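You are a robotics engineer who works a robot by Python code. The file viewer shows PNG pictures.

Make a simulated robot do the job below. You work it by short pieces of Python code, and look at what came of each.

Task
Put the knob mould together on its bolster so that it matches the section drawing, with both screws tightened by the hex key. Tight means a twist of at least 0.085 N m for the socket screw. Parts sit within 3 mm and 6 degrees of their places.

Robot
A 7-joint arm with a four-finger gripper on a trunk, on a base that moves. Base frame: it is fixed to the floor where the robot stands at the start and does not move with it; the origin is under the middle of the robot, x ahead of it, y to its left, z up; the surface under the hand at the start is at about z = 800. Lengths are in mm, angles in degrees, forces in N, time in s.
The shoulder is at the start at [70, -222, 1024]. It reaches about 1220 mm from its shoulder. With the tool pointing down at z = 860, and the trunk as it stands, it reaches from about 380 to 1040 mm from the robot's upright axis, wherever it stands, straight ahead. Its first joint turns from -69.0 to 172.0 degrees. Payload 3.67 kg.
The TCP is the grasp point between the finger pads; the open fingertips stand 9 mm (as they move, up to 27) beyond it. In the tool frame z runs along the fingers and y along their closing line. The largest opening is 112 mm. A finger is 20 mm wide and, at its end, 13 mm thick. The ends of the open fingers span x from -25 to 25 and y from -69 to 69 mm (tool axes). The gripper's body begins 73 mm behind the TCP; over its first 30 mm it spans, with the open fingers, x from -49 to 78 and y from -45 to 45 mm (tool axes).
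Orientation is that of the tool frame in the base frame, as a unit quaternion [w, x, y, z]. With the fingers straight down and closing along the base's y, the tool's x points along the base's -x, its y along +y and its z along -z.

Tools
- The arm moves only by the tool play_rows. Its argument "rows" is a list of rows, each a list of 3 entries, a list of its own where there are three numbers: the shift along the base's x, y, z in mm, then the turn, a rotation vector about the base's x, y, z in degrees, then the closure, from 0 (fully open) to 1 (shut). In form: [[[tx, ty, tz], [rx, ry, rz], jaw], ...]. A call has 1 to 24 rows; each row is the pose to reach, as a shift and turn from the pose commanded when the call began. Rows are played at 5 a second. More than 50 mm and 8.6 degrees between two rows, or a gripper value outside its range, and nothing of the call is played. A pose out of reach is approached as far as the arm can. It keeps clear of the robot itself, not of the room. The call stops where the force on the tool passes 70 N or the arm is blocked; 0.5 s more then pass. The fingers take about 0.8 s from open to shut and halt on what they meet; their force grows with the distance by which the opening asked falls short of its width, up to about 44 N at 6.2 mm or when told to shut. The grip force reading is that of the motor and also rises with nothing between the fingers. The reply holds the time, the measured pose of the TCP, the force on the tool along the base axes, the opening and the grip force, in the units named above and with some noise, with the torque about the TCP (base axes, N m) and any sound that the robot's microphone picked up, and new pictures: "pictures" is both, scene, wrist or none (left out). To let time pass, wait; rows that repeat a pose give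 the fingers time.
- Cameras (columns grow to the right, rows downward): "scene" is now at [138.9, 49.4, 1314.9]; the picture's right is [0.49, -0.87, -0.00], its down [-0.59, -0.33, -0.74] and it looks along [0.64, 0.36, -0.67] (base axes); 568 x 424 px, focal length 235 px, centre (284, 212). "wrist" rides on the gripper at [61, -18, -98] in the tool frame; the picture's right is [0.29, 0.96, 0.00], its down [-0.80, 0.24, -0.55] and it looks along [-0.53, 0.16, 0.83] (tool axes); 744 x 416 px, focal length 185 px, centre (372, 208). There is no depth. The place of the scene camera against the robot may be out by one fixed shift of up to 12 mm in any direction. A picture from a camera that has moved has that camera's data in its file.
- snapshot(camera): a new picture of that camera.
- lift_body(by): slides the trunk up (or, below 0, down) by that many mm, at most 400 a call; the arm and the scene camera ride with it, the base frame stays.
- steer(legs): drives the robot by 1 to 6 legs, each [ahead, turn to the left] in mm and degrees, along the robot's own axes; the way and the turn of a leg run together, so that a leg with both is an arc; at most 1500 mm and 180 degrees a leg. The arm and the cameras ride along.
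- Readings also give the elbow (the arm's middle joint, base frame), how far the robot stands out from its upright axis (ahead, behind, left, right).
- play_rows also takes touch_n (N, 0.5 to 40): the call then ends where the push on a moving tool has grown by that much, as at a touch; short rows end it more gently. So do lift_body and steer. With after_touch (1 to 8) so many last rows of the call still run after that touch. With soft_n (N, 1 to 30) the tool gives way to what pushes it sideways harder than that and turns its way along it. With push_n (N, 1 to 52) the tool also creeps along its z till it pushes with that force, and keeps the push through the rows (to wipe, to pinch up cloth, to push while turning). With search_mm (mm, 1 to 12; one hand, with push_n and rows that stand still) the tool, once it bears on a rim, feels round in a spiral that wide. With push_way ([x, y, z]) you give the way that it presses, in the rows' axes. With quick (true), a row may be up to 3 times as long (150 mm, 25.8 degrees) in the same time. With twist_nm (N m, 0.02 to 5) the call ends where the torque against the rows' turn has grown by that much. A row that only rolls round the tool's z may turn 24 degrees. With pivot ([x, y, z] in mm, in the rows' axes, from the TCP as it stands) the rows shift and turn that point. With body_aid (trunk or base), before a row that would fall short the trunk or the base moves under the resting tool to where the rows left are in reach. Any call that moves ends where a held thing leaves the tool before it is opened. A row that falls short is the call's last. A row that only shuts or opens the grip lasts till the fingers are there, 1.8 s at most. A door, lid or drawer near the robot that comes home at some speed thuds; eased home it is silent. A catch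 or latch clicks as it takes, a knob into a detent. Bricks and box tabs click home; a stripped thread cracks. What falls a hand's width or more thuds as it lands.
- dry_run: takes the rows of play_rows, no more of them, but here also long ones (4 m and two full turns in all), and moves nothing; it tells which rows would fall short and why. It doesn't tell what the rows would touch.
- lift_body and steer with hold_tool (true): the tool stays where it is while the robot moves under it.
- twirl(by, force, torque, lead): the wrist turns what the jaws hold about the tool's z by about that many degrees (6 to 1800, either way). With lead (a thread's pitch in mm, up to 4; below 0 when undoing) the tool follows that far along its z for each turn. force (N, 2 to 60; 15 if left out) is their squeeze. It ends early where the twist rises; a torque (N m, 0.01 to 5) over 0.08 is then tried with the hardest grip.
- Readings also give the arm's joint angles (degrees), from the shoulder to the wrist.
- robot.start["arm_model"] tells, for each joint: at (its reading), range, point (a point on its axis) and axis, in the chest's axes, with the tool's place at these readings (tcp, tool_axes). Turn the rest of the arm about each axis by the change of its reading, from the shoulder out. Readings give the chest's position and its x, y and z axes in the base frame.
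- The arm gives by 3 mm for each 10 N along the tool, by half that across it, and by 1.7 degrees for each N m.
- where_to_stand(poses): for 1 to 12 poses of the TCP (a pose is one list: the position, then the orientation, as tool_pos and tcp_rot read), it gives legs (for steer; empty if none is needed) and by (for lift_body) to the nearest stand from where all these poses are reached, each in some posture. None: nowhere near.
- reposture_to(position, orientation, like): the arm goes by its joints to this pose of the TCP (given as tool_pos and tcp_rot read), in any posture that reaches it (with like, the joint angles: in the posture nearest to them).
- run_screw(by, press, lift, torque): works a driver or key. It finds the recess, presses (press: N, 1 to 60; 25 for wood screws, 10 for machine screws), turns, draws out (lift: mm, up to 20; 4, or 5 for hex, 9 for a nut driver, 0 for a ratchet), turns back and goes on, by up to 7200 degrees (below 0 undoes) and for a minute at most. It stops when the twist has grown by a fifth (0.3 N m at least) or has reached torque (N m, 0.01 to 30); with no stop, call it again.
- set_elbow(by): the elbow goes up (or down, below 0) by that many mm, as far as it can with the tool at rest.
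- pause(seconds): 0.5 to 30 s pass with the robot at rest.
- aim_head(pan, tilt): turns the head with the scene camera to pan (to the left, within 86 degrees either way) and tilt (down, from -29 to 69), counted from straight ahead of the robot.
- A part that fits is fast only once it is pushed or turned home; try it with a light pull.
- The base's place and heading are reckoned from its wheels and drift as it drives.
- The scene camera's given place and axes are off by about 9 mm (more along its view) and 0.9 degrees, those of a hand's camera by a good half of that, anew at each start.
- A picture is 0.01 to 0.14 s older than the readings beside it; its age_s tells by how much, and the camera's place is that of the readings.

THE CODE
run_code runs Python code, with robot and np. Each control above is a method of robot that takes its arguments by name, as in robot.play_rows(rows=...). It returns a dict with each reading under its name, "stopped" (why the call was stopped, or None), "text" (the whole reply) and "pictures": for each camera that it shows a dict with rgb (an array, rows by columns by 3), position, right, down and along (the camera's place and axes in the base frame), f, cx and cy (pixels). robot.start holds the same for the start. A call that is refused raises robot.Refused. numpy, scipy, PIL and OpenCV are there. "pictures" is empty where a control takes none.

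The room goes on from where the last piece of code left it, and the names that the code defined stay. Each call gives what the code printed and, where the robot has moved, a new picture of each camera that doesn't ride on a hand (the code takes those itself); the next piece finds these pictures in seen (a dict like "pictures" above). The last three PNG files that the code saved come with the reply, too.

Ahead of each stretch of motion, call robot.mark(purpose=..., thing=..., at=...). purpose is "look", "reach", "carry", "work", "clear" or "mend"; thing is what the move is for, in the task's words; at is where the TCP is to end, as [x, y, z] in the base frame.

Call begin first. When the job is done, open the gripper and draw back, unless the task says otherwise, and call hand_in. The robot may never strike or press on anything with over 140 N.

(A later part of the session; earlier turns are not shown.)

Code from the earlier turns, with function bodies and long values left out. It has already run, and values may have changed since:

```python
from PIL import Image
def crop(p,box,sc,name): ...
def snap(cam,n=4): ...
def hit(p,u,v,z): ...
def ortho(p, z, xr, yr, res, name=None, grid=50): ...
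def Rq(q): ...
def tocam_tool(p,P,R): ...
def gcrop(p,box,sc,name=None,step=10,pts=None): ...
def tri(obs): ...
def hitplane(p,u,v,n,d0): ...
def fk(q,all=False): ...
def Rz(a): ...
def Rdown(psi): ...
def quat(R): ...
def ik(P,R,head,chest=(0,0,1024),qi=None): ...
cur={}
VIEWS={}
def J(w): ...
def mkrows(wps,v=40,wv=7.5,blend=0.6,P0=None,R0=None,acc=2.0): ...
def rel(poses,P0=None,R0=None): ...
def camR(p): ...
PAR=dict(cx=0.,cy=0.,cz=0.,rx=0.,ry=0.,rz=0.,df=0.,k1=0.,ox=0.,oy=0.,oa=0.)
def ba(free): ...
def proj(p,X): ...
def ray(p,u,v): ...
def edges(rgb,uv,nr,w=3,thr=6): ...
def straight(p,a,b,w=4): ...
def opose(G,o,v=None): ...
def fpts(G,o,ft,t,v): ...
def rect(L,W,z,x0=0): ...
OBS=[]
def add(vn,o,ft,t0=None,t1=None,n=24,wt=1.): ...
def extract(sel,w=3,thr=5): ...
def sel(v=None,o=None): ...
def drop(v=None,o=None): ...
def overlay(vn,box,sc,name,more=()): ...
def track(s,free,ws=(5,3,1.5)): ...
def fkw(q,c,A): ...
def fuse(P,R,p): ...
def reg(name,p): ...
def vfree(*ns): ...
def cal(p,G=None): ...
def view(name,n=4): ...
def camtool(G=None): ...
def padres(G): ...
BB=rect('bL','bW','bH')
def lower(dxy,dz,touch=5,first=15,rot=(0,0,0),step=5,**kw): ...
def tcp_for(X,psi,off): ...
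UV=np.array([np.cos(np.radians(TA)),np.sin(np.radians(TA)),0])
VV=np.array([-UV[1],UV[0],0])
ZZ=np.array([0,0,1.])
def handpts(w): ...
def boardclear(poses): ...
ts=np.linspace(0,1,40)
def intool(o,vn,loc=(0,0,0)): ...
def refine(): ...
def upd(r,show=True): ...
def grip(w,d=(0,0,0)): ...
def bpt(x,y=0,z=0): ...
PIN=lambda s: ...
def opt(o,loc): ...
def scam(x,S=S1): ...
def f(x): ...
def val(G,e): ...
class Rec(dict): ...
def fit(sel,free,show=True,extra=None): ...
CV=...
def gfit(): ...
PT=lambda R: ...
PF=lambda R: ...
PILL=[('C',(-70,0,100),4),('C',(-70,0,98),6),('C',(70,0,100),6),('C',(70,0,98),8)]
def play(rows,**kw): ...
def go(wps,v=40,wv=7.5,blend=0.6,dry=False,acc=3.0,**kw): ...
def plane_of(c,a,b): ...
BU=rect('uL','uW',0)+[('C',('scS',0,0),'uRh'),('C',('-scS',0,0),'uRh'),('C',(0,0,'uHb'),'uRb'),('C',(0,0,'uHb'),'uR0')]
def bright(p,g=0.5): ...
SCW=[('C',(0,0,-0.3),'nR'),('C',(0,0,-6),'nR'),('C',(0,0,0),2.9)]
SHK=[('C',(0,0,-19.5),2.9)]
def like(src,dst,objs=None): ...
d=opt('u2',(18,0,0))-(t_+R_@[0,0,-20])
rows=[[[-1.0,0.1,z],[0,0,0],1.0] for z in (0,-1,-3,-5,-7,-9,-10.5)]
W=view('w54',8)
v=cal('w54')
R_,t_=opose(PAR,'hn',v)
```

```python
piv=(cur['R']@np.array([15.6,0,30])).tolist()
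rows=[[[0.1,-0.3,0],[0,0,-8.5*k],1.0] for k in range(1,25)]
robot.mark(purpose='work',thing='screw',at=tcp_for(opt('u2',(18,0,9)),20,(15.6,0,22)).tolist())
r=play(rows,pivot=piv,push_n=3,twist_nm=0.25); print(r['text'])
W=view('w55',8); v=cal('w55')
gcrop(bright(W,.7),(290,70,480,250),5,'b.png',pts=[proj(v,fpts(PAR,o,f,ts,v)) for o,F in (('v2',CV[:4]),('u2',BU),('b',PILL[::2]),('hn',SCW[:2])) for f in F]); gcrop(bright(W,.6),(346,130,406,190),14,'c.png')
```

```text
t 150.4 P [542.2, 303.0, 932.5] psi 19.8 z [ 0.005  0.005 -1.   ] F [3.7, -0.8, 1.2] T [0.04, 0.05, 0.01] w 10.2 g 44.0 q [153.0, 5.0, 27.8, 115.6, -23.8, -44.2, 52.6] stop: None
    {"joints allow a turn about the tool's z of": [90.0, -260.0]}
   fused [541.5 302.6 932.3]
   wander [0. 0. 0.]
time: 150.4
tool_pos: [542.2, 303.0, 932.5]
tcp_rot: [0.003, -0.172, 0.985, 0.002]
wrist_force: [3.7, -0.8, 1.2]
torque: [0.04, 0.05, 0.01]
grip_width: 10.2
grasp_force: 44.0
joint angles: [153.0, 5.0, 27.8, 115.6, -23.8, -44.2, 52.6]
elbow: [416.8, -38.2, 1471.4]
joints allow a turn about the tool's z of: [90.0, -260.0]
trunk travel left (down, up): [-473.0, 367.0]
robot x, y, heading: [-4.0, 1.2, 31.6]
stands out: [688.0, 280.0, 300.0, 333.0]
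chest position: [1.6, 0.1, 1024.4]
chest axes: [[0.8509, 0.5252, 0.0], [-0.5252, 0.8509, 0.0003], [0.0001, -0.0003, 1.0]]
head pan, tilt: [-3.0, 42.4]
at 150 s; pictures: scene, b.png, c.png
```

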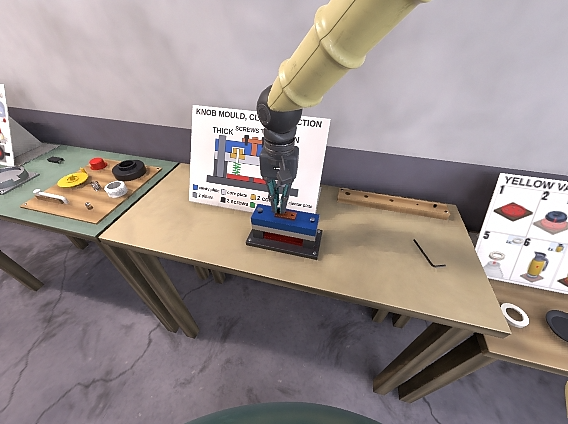

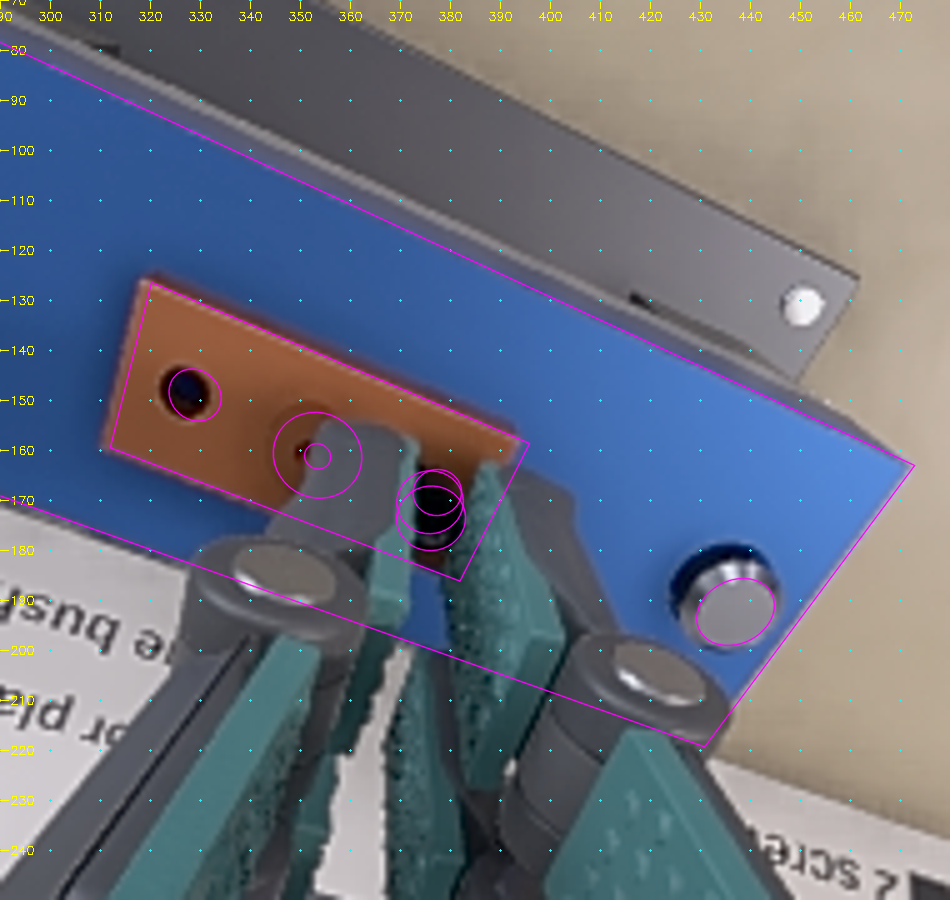

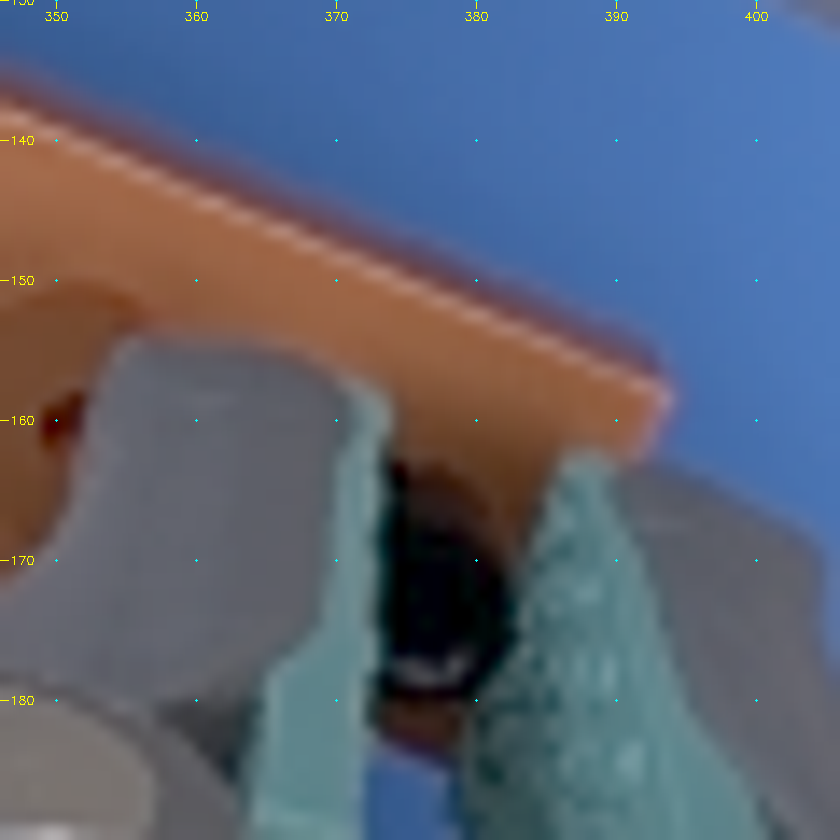

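```python
add('w55','v2',CV[0]); add('w55','v2',CV[1]); add('w55','v2',CV[2],.05,.5); add('w55','v2',CV[3],.3,.9); add('w55','b',PILL[2]); add('w55','b',PILL[0])
track(sel('w55'),vfree('w55'),(3,1.5))
v=cal('w55'); R_,t_=opose(PAR,'hn',v); print('head top rel. hole',t_-opt('v2',(18,0,32)))
r=play([[[0.3,0,z],[0,0,0],1.0] for z in (0.8,1.6,2.0,2.0,2.0)],touch_n=4)
W=view('w56',8); like('w55','w56'); track(sel('w56'),vfree('w56'),(3,1.5))
v=cal('w56'); R_,t_=opose(PAR,'hn',v); print('head top rel. hole',t_-opt('v2',(18,0,32)))
gcrop(bright(W,.6),(346,130,406,190),14,'c.png')
```

```text
vw55_x=-0.21(0.09) vw55_y=0.53(0.12) vw55_z=-0.32(0.09) | mad 0.17
head top rel. hole [ 0.28365131 -0.16034355  9.60905199]
t 151.6 P [542.2, 303.5, 932.5] psi 20.0 z [ 0.002  0.002 -1.   ] F [-0.2, -0.7, 0.1] T [0.02, 0.0, -0.01] w 10.2 g 43.7 q [152.9, 5.0, 27.8, 115.6, -23.8, -44.3, 52.4] stop: stopped in row 3: the force on the tool changed by as much as was asked; the commanded pose now lies on the row's line, as far along as the tool got
    {"joints allow a turn about the tool's z of": [90.0, -260.0]}
   fused [541.7 303.  932.3]
   wander [-0.1  0.3 -2. ]
vw56_x=-0.39(0.08) vw56_y=0.34(0.11) vw56_z=-0.47(0.09) | mad 0.13
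head top rel. hole [ 0.27763863 -0.11880342  9.55241921]
at 152 s; pictures: scene, c.png
```

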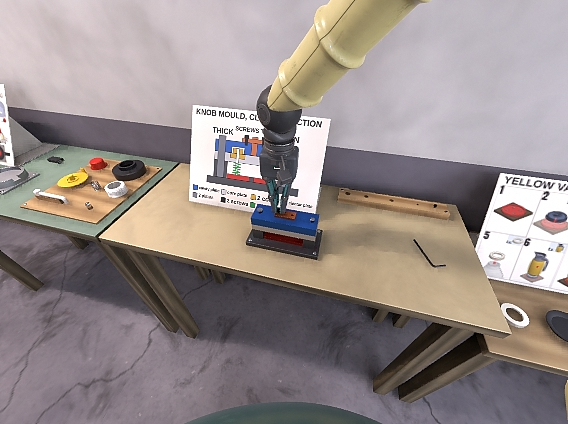

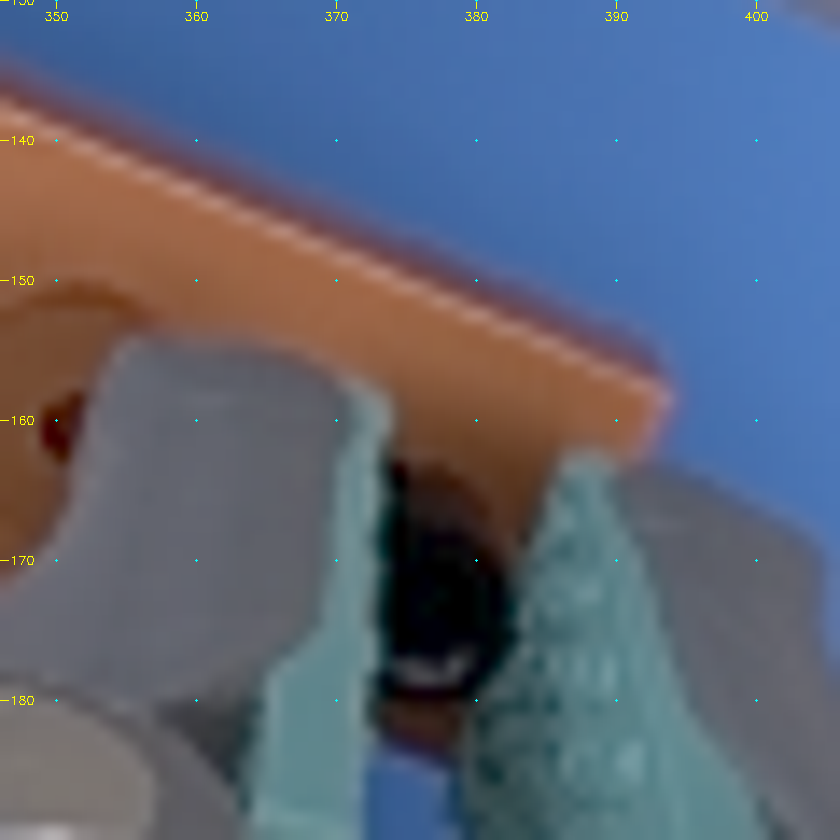

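```python
cur['cmd']=cur['P'].copy(); P=cur['cmd']
robot.mark(purpose='clear',thing='screw',at=[P[0],P[1],965])
grip(20); W=view('w57',8); P=cur['cmd']
tgt=tcp_for([PAR['n2_x'],PAR['n2_y'],856],50,(-15,0,0))
wp=[((P[0],P[1],968),None,None),(640*UV-90*VV+955*ZZ,35,J(28)),(tgt+[0,0,65],50,J(28)),(tgt,50,J(28))]
print(boardclear(mkrows(wp,v=10,wv=2)))
robot.mark(purpose='reach',thing='screw',at=tgt.tolist())
go(wp,blend=.6)
W=view('w58',8); print('elbow',cur['r']['elbow']); PAR['n2_a']=104
add('w58','n2',SCW[0],-.35,.15); add('w58','n2',SCW[1],.15,.65); track(sel('w58'),vfree('w58'),(3,1.5)); e=intool('n2','w58'); print(e)
crop(W,(0,0,744,416),2,'a.png'); overlay('w58',(335,180,395,240),12,'b.png'); gcrop(bright(VIEWS['w57'],.6),(346,140,406,200),12,'c.png')
```

```text
t 152.3 P [542.3, 303.4, 932.9] psi 19.9 z [-0.002  0.002 -1.   ] F [0.3, -0.4, -0.7] T [0.0, -0.01, 0.03] w 19.4 g 0.1 q [152.8, 5.2, 27.8, 115.4, -23.7, -44.6, 52.3] stop: None
    {'mean force': [-0.67, 0.33, 0.18], "joints allow a turn about the tool's z of": [90.0, -260.0]}
   fused [542.  303.  932.5]
   wander [0.3 0.  0.2]
75.1
t 156.4 P [846.7, -93.0, 854.8] psi 50.1 z [ 0.001 -0.002 -1.   ] F [0.3, 0.7, -0.7] T [0.0, -0.03, -0.01] w 27.5 g 0.1 q [152.7, 45.5, 2.2, 103.9, -52.7, -55.3, -4.3] stop: None
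    {"joints allow a turn about the tool's z of": [260.0, -180.0]}
   fused [847.2 -93.1 855.3]
   wander [-0.9 -0.4 -0.7]
   err [-0.91 -0.41 -0.75] [-0.1  -0.02 -0.02]
elbow [539.4, -360.5, 1331.3]
vw58_x=-0.92(0.19) vw58_y=0.64(0.30) vw58_z=-0.09(0.48) | mad 0.13
[-16.03  -1.52  21.37]
at 156 s; pictures: scene, a.png, b.png, c.png
```

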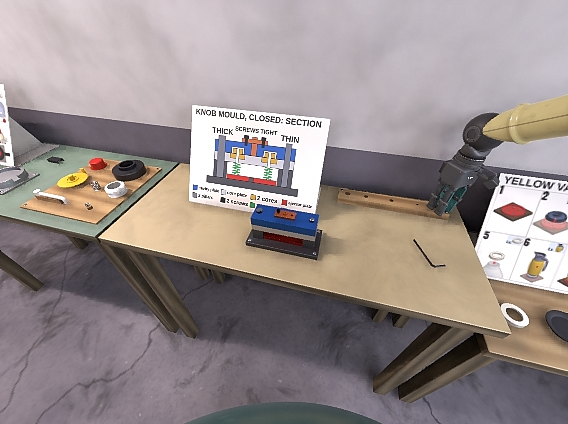

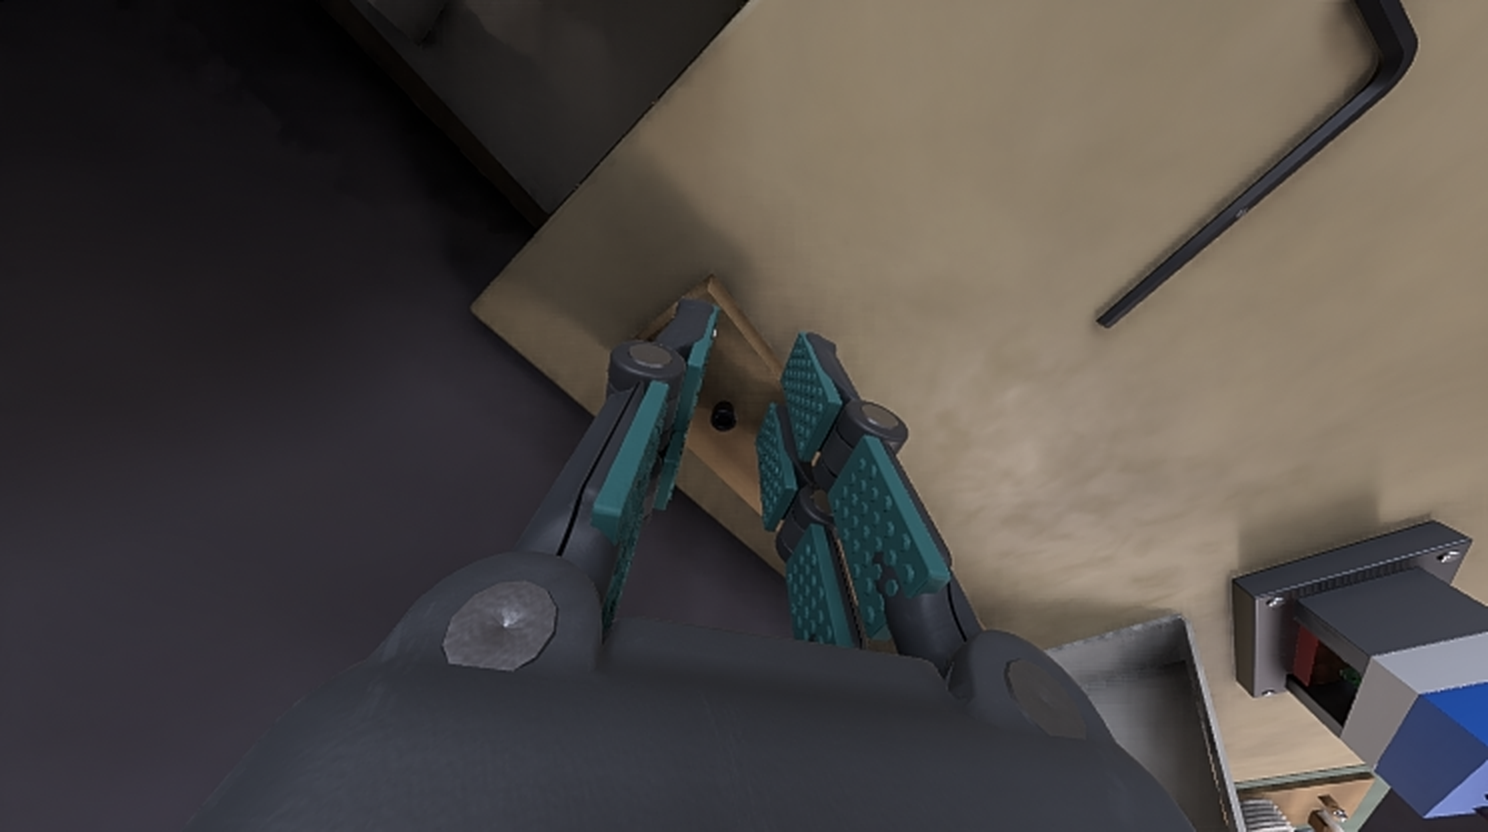

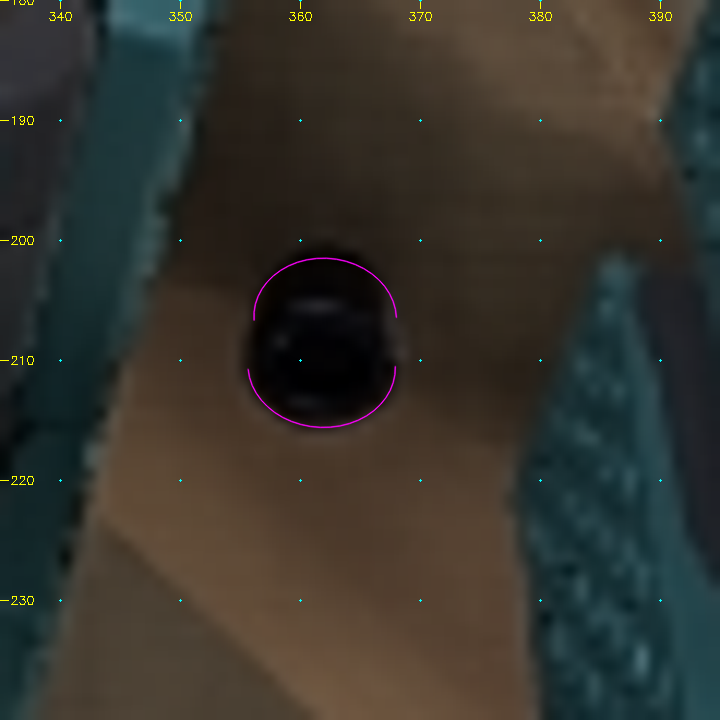

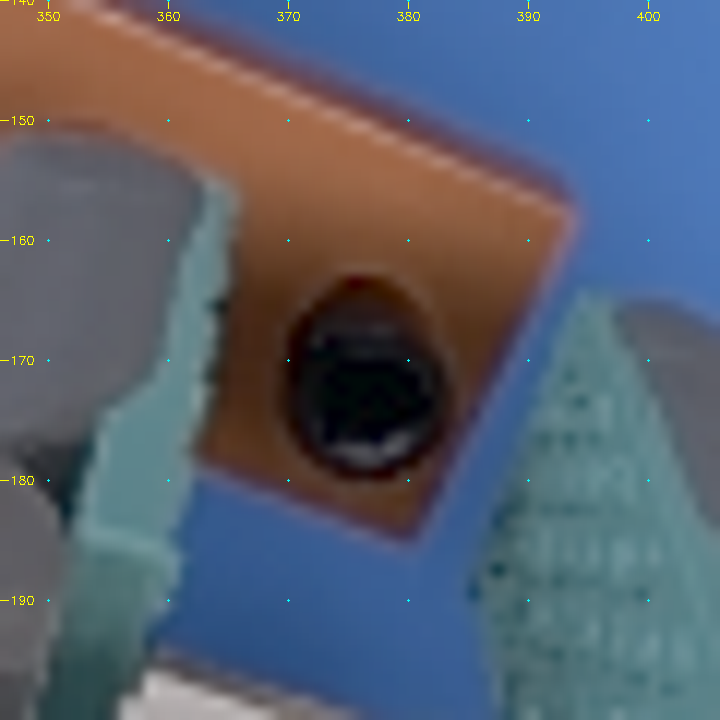

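```python
d=(cur['R']@np.array([0,-1.3,-0.6])).tolist()
play([[d,[0,0,0],J(20)],[d,[0,0,0],J(0)]])
W=view('w59',8)
for k in 'xyz': PAR['vw59_'+k]=PAR['vw58_'+k]
e=intool('n2','w59'); print(e)
PAR.update(hm_x=-e[0],hm_y=0,hm_z=-e[2],hm_a=0)
gcrop(bright(W,.5),(335,180,395,240),14,'a.png',pts=[proj(cal('w59'),fpts(PAR,'hm',f,ts,cal('w59'))) for f in SCW[:2]]); gcrop(bright(W,.5),(335,180,395,240),14,'b.png')
```

```text
t 157.1 P [847.0, -94.5, 855.9] psi 50.1 z [ 0.001 -0.002 -1.   ] F [0.0, -0.6, -0.2] T [0.02, -0.02, 0.0] w 10.1 g 44.3 q [152.8, 45.7, 2.1, 103.7, -52.6, -55.4, -4.5] stop: None
    {"joints allow a turn about the tool's z of": [260.0, -180.0]}
   fused [848.  -94.3 855.4]
   wander [-1.1 -0.7 -1.2]
[-16.39  -0.2   21.52]
at 157 s; pictures: scene, a.png, b.png
```

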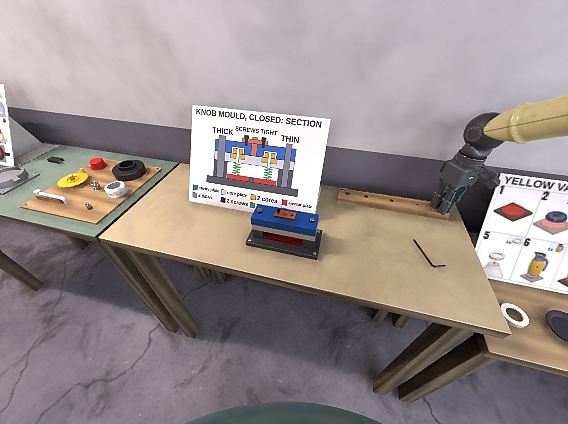

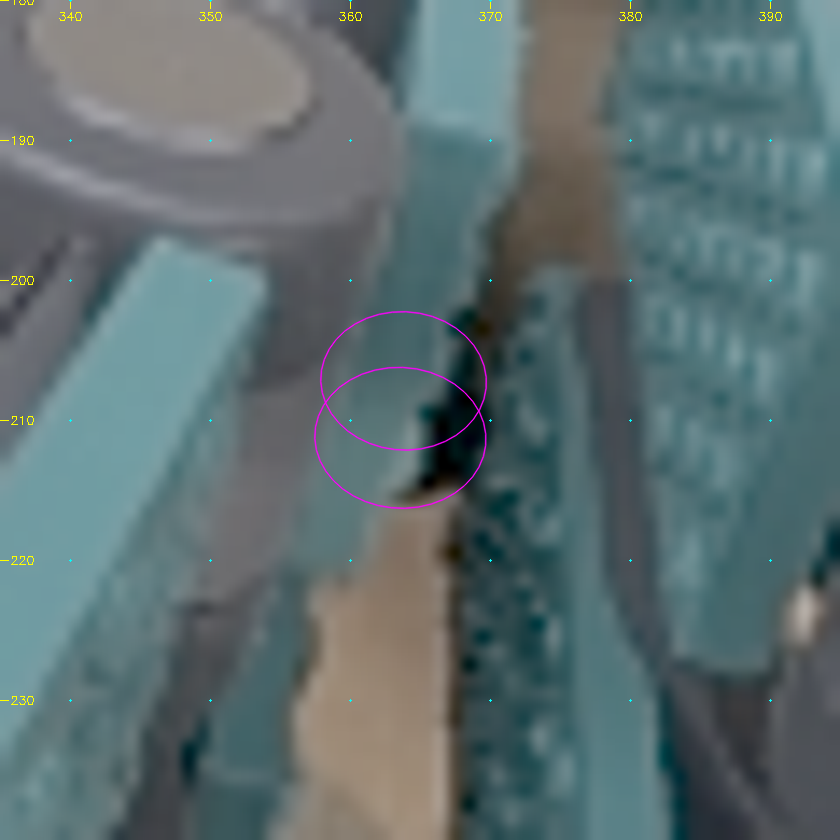

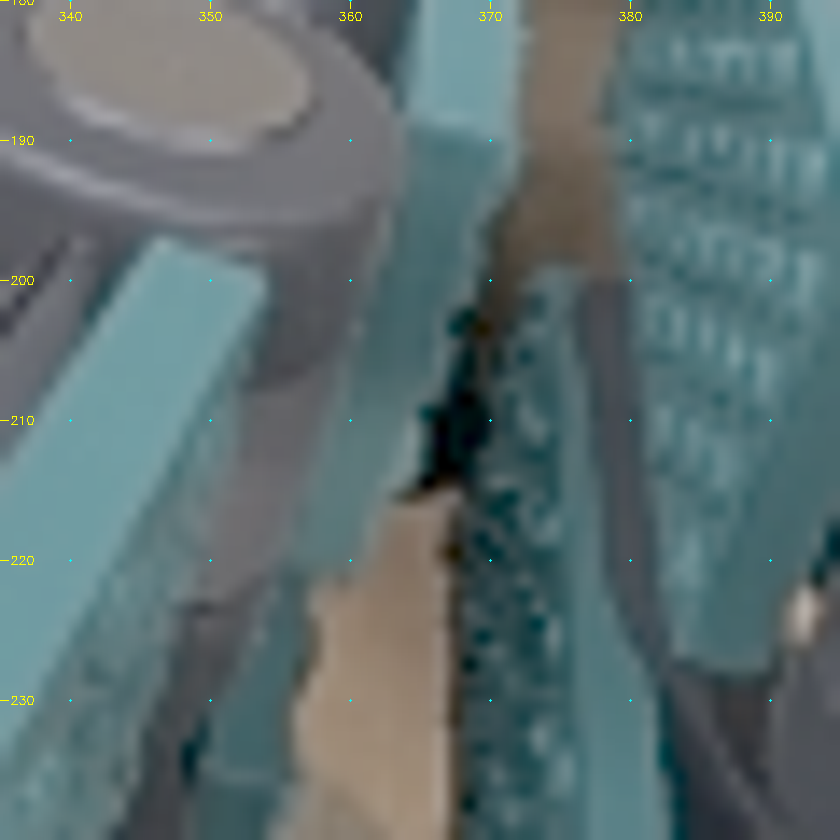

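```python
PAR['hm_x']=15.7
P=cur['cmd']; tgt=tcp_for(opt('v2',(-18,0,37)),186,(-15.7,0,39.5))+[0.3,-0.7,0]
robot.mark(purpose='carry',thing='screw',at=(tgt-[0,0,13]).tolist())
wp=[(P+[0,0,50],None,None),(720*UV-150*VV+965*ZZ,95,None),(tgt+[0,0,32],186,None),(tgt,186,None)]
print(boardclear(mkrows(wp,v=10,wv=2)),max((handpts(10)@R.T+P_)@UV for P_,R,j in mkrows(wp)[:1]).max(), max(((handpts(10)@R.T+P_)@UV).max() for P_,R,j in mkrows(wp)))
go(wp,blend=0.6,wv=8.2)
W=view('w60',8); v=cal('w60')
gcrop(bright(W,.7),(240,90,480,270),5,'b.png',pts=[proj(v,fpts(PAR,o,f,ts,v)) for o,F in (('v2',CV[:4]),('u2',BU),('b',PILL[::2]),('hm',SCW[:2])) for f in F]); gcrop(bright(W,.6),(335,170,395,230),14,'c.png')
```

```text
65.4 867.0509097548355 867.3823398599802
t 161.9 P [550.7, 263.4, 944.0] psi -173.7 z [-0.002 -0.    -1.   ] F [0.1, -1.2, -0.6] T [0.01, 0.0, 0.03] w 10.1 g 42.8 q [138.6, 29.3, 49.6, 118.2, -55.6, -63.9, -89.2] stop: None
    {"joints allow a turn about the tool's z of": [240.0, -90.0]}
   fused [550.4 264.2 944.6]
   wander [-0.6  0.1 -0. ]
   err [-0.61  0.06 -0.02] [-0.    0.12  0.28]
at 162 s; pictures: scene, b.png, c.png
```

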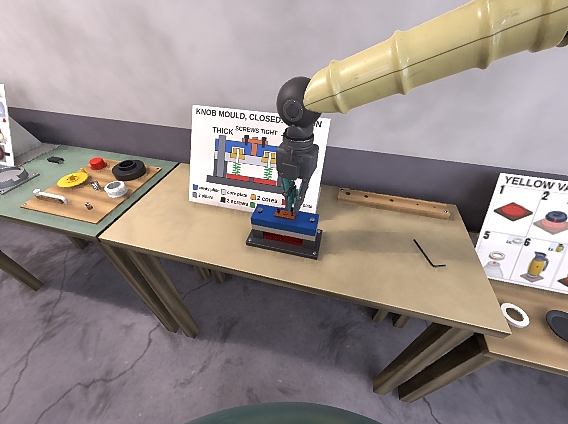

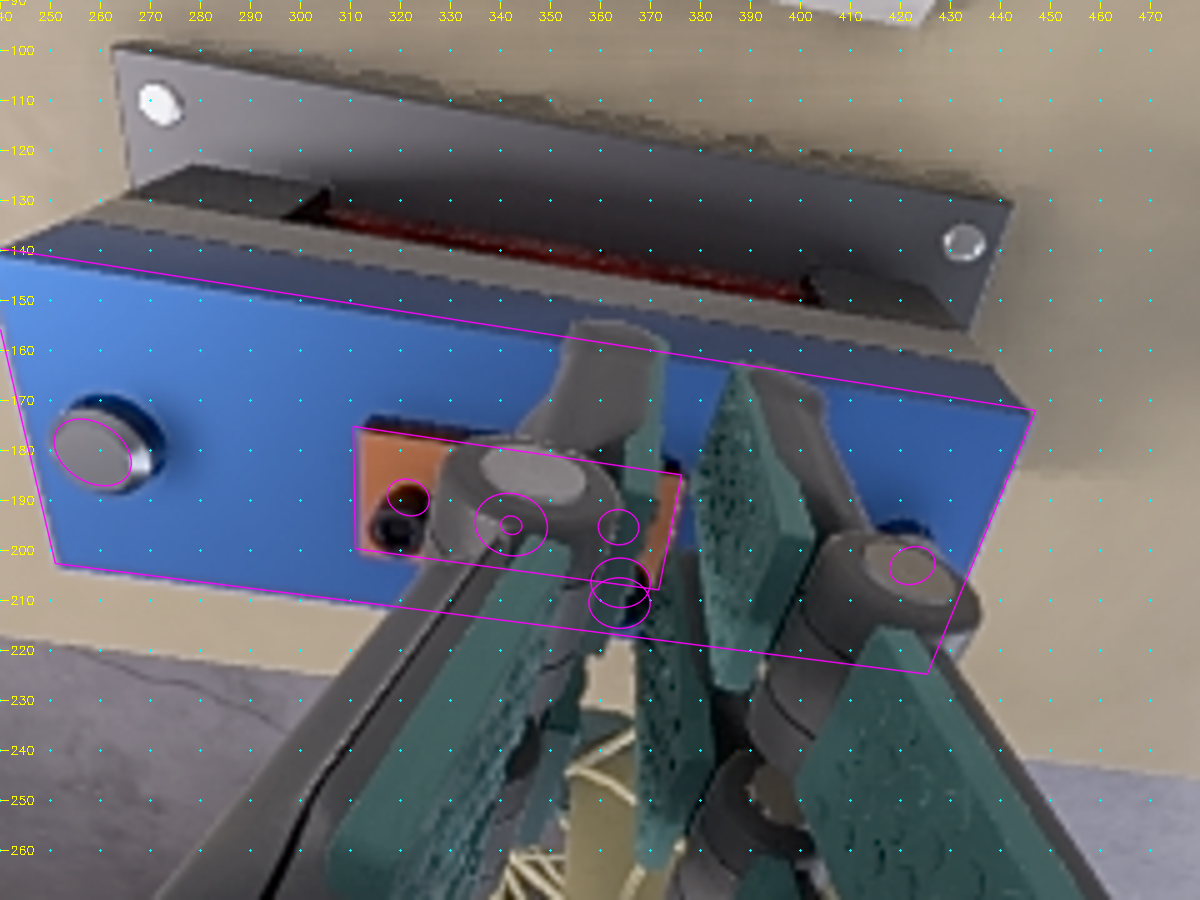

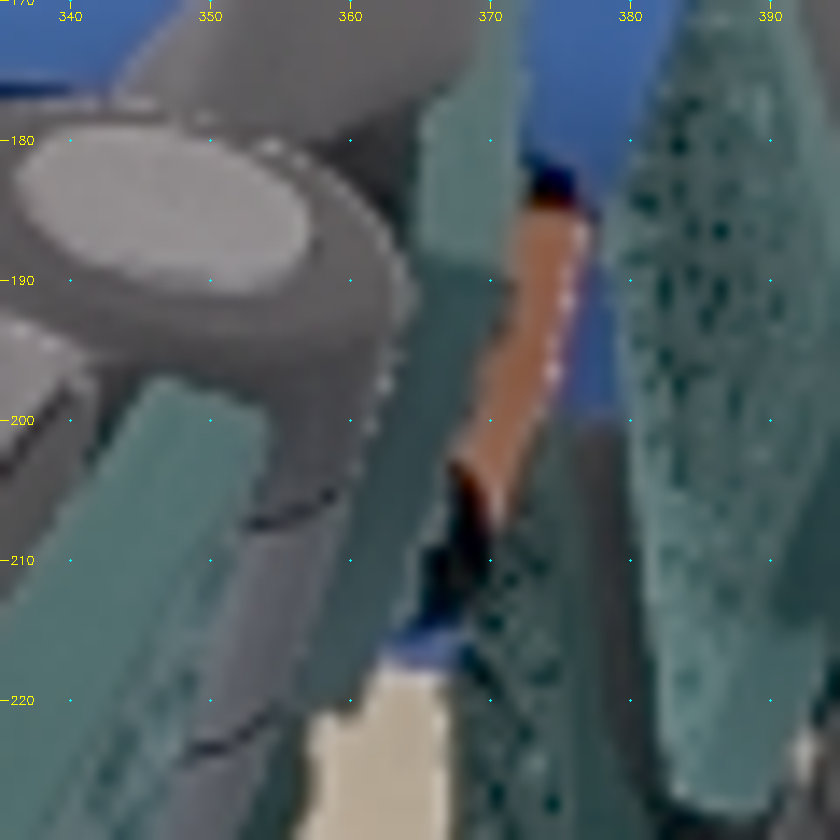

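```python
PAR['hm_x']=15.3
add('w60','v2',CV[0],.03,.3); add('w60','v2',CV[2],.55,.95); add('w60','v2',CV[2],.03,.25); add('w60','v2',CV[3]); add('w60','v2',CV[1],.6,.95); add('w60','b',PILL[2]); add('w60','u2',BU[3]); add('w60','u2',BU[2],.75,.97); add('w60','u2',BU[1],.3,.9); add('w60','u2',BU[2],.01,.05,6)
track(sel('w60'),vfree('w60')+['u2_x','u2_y','u2_a'],(3,1.5))
v=cal('w60'); R_,t_=opose(PAR,'hm',v); d=opt('u2',(-18,0,-8))-(t_+R_@[0,0,-18]); print(d, opt('v2',(-18,0,24))-(t_+R_@[0,0,-18]))
r=lower(d[:2]+0.5*cur['wander'][:2],d[2]-2.5,4,first=2,step=2.5)
W=view('w61',8); like('w60','w61'); track(sel('w61'),vfree('w61'),(3,1.5))
v=cal('w61'); R_,t_=opose(PAR,'hm',v); print('head top rel. hole',t_-opt('u2',(-18,0,0)),t_-opt('v2',(-18,0,32)))
gcrop(bright(W,.6),(335,170,395,230),14,'c.png')
```

```text
vw60_x=1.19(0.10) vw60_y=0.48(0.14) vw60_z=0.18(0.12) u2_x=531.22(0.13) u2_y=280.42(0.11) u2_a=103.90(0.29) | mad 0.13
[ -0.71410915  -0.10488052 -13.15139258] [ -1.1945318    0.16247334 -13.17811563]
t 163.8 P [548.8, 263.5, 933.1] psi -173.8 z [ 0.  0. -1.] F [-0.9, -0.3, 0.9] T [0.01, 0.03, -0.01] w 9.0 g 43.4 q [138.1, 29.0, 49.0, 118.7, -56.4, -62.7, -88.6] stop: stopped in row 7: the force on the tool changed by as much as was asked; the commanded pose now lies on the row's line, as far along as the tool got
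    {"joints allow a turn about the tool's z of": [240.0, -90.0]}
   fused [549.3 263.5 933. ]
   wander [-0.6 -0.6  0. ]
vw61_x=1.10(0.08) vw61_y=1.41(0.09) vw61_z=0.20(0.10) | mad 0.16
head top rel. hole [-0.36186695  0.29641666 11.51661755] [ 0.1185557   0.02906281 11.54334061]
at 164 s; pictures: scene, c.png
```

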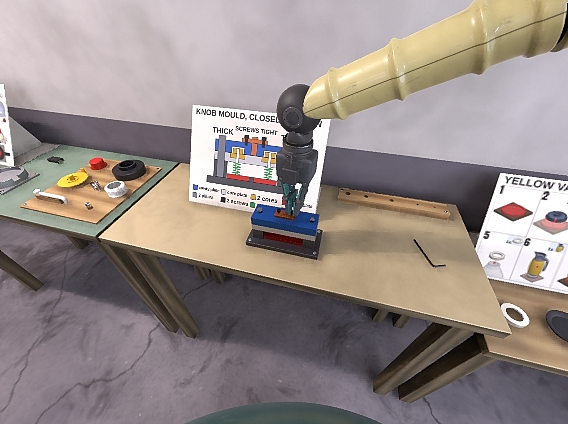

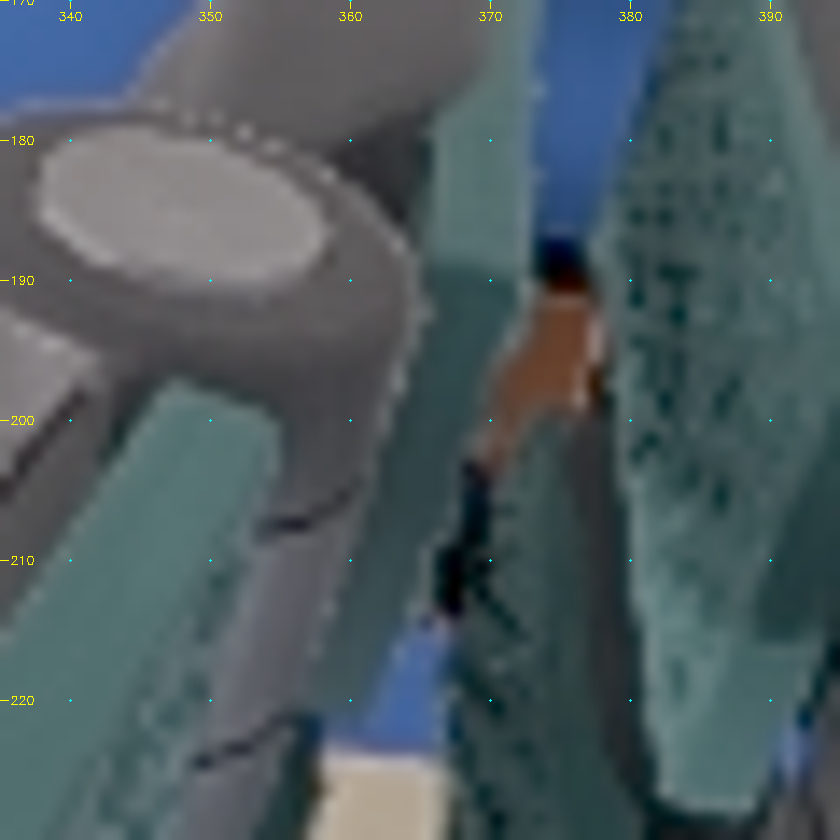

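```python
piv=(cur['R']@np.array([-15.3,0,30])).tolist()
rows=[[[-0.3,-0.3,0],[0,0,-8.4*k],1.0] for k in range(1,25)]
robot.mark(purpose='work',thing='screw',at=tcp_for(opt('u2',(-18,0,9)),-16,(-15.3,0,22)).tolist())
r=play(rows,pivot=piv,push_n=3,twist_nm=0.25)
W=view('w62',8); v=cal('w62')
gcrop(bright(W,.7),(260,90,500,290),5,'b.png',pts=[proj(v,fpts(PAR,o,f,ts,v)) for o,F in (('v2',CV[:4]),('u2',BU),('b',PILL[::2]),('hm',SCW[:2])) for f in F]); gcrop(bright(W,.6),(335,170,395,230),14,'c.png')
```

```text
t 169.0 P [521.0, 264.8, 932.7] psi -15.4 z [ 0.002  0.002 -1.   ] F [4.1, -0.7, 2.5] T [-0.02, -0.1, 0.0] w 9.0 g 43.5 q [162.8, -10.3, 15.2, 121.3, 7.7, -39.3, 58.7] stop: None
    {"joints allow a turn about the tool's z of": [20.0, -300.0]}
   fused [520.6 265.8 932.3]
   wander [0. 0. 0.]
at 169 s; pictures: scene, b.png, c.png
```

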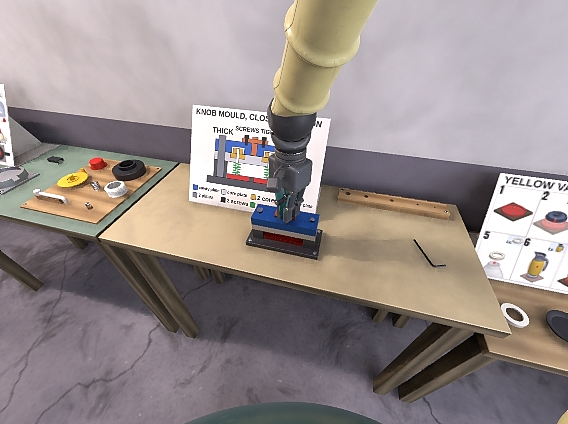

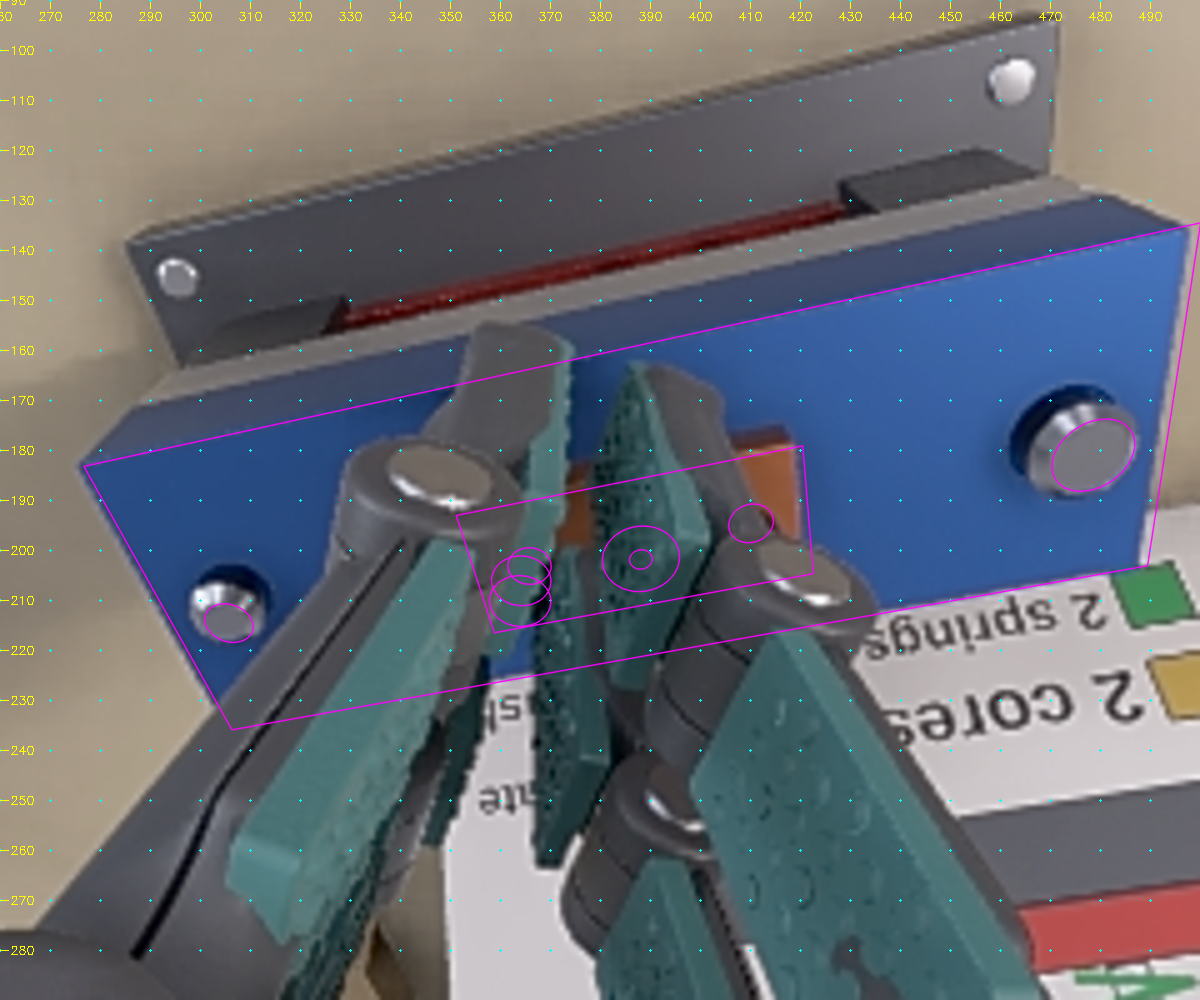

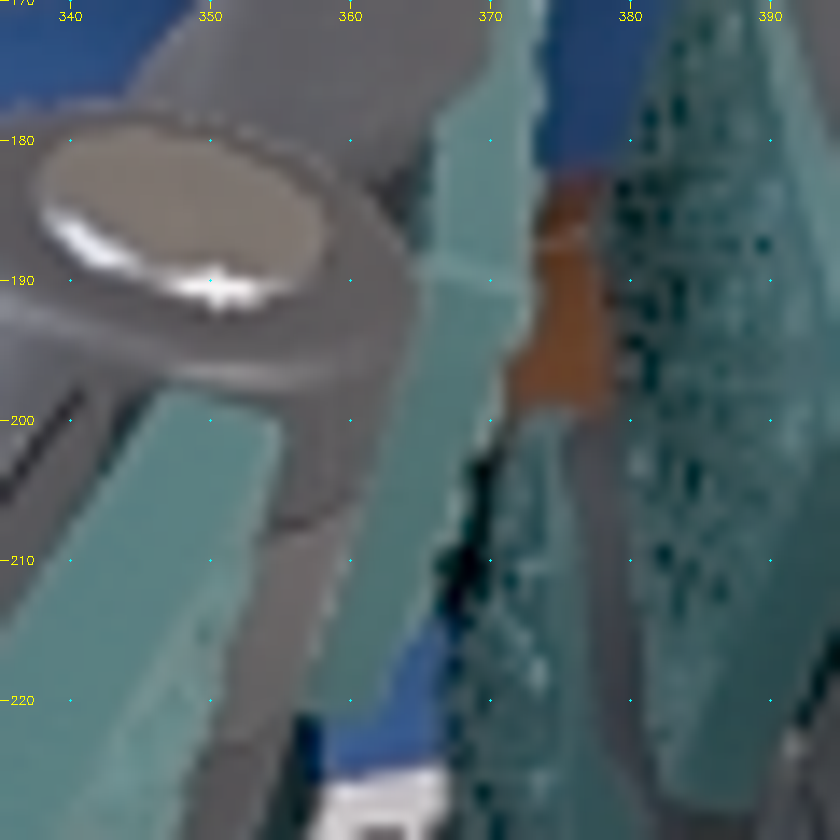

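```python
r=play([[[0.3,0,z],[0,0,0],1.0] for z in (0.8,1.6,2.4,3.0)],touch_n=5)
W=view('w63',8)
add('w62','v2',CV[0],.03,.38); add('w62','v2',CV[0],.7,.97); add('w62','v2',CV[1]); add('w62','v2',CV[3]); add('w62','v2',CV[2],.78,.97); add('w62','b',PILL[2]); add('w62','b',PILL[0]); like('w62','w63')
for n_ in ('w62','w63'):
    track(sel(n_),vfree(n_),(3,1.5)); print(opose(PAR,'hm',cal(n_))[1]-opt('v2',(-18,0,32)))
gcrop(bright(W,.6),(335,170,395,230),14,'c.png')
```

```text
t 170.0 P [521.1, 264.9, 932.8] psi -15.7 z [ 0.004 -0.001 -1.   ] F [3.7, 0.2, -2.5] T [0.04, -0.07, -0.02] w 9.0 g 43.9 q [162.8, -10.4, 15.2, 121.1, 7.8, -39.6, 59.0] stop: None
    {"joints allow a turn about the tool's z of": [20.0, -300.0]}
   fused [520.9 265.5 932.9]
   wander [ 0.  -0.3 -2.4]
vw62_x=-0.28(0.09) vw62_y=1.06(0.13) vw62_z=0.20(0.10) | mad 0.14
[ 0.05523696 -0.39730293 10.90351503]
vw63_x=-0.60(0.09) vw63_y=1.55(0.13) vw63_z=-0.32(0.10) | mad 0.12
[ 0.03514032 -0.3476835  10.94902621]
at 170 s; pictures: scene, c.png
```

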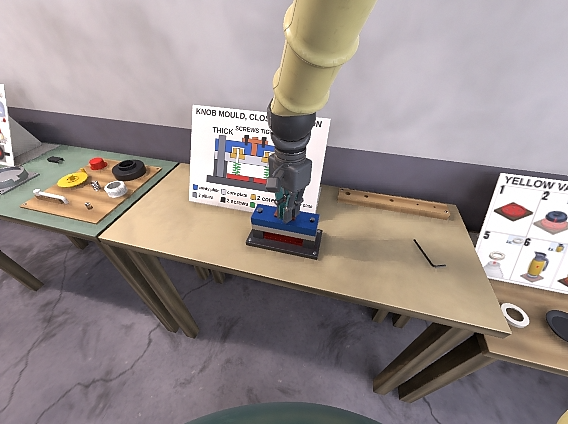

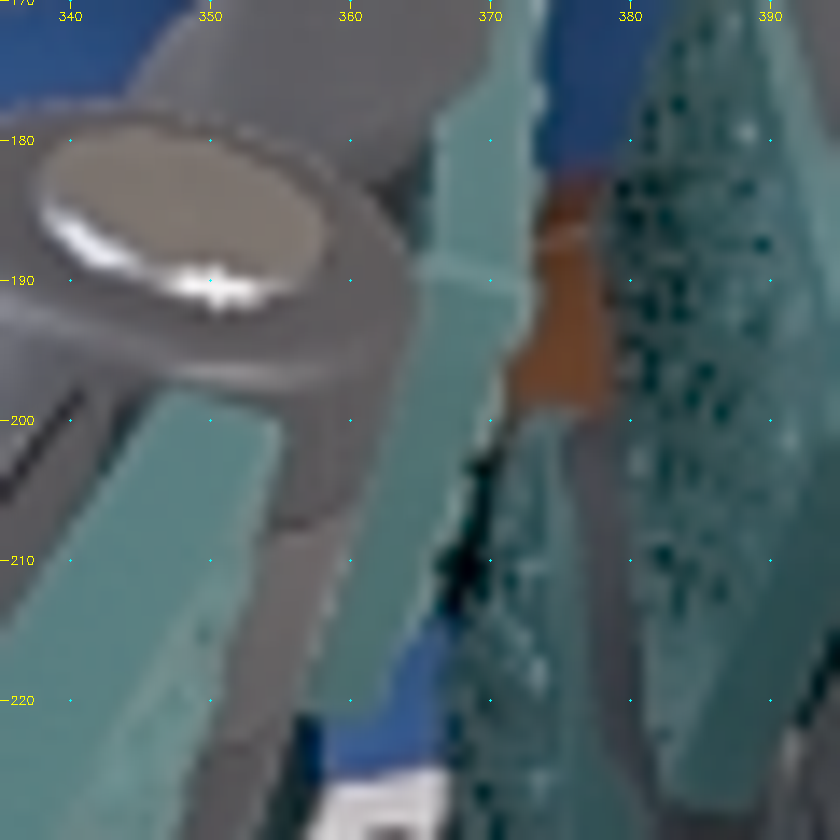

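```python
P=cur['cmd']; robot.mark(purpose='clear',thing='screw',at=[P[0],P[1],965])
grip(19); W=view('w64',8)
t_=hit(cal('w12'),788/2,165/2,804); b_=hit(cal('w37'),1146/2,268/2,802.7); print(t_,b_)
PAR.update(y_x=b_[0],y_y=b_[1],y_z=2.5,y_a=np.degrees(np.arctan2(*(t_-b_)[[1,0]])),yL=np.linalg.norm((t_-b_)[:2]),yS=33,yR=2.75)
KY=[('S',(12,0,0),('yL-3',0,0),'yR',1),('S',(12,0,0),('yL-3',0,0),'yR',-1),('S',(0,-11,0),(0,'-yS+3',0),'yR',1),('S',(0,-11,0),(0,'-yS+3',0),'yR',-1),('L',('yL',-1.4,2.5),('yL',1.4,2.5)),('L',(-1.4,'-yS',2.5),(1.4,'-yS',2.5))]
for vn in ('w0','w12','w32','w37','w46','w50','w58'):
    for i in (0,1): add(vn,'y',KY[i])
for vn in ('w0','w37','w46','w50'):
    for i in (2,3): add(vn,'y',KY[i],n=12)
add('w0','y',KY[5],n=6); add('w12','y',('L',('yL',-1.4,-2.5),('yL',1.4,-2.5)),n=6); add('w37','y',KY[5],n=6); add('w46','y',KY[5],n=6)
track(sel(o='y'),['y_x','y_y','y_z','y_a','yL','yS','yR'],(4,3,2,1.5))
Image.fromarray(np.hstack([gcrop(bright(VIEWS['w37'],.6),(460,90,590,235),5),overlay('w37',(460,90,590,235),5,None)])).save('a.png')
gcrop(bright(VIEWS['w32'],.5),(110,0,310,50),7,'b.png'); gcrop(bright(W,.6),(335,170,395,230),12,'c.png')
```

```text
t 170.9 P [521.4, 264.8, 932.6] psi -15.7 z [ 0.002 -0.    -1.   ] F [-0.1, 0.3, -0.2] T [-0.02, -0.03, 0.01] w 18.4 g 0.0 q [162.7, -10.4, 15.1, 121.1, 7.9, -39.7, 59.0] stop: None
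    {'mean force': [-0.09, 0.09, 0.61], "joints allow a turn about the tool's z of": [20.0, -300.0]}
   fused [521.2 265.3 932.7]
   wander [ 0.3 -0.4 -2.5]
[704.28596797 -45.42788969 804.        ] [630.43172285 -99.41522328 802.7       ]
y_x=629.76(0.05) y_y=-98.84(0.08) y_z=3.01(0.05) y_a=35.88(0.07) yL=91.97(0.15) yS=33.56(0.15) yR=2.76(0.02) | mad 0.30
at 171 s; pictures: scene, a.png, b.png, c.png
```

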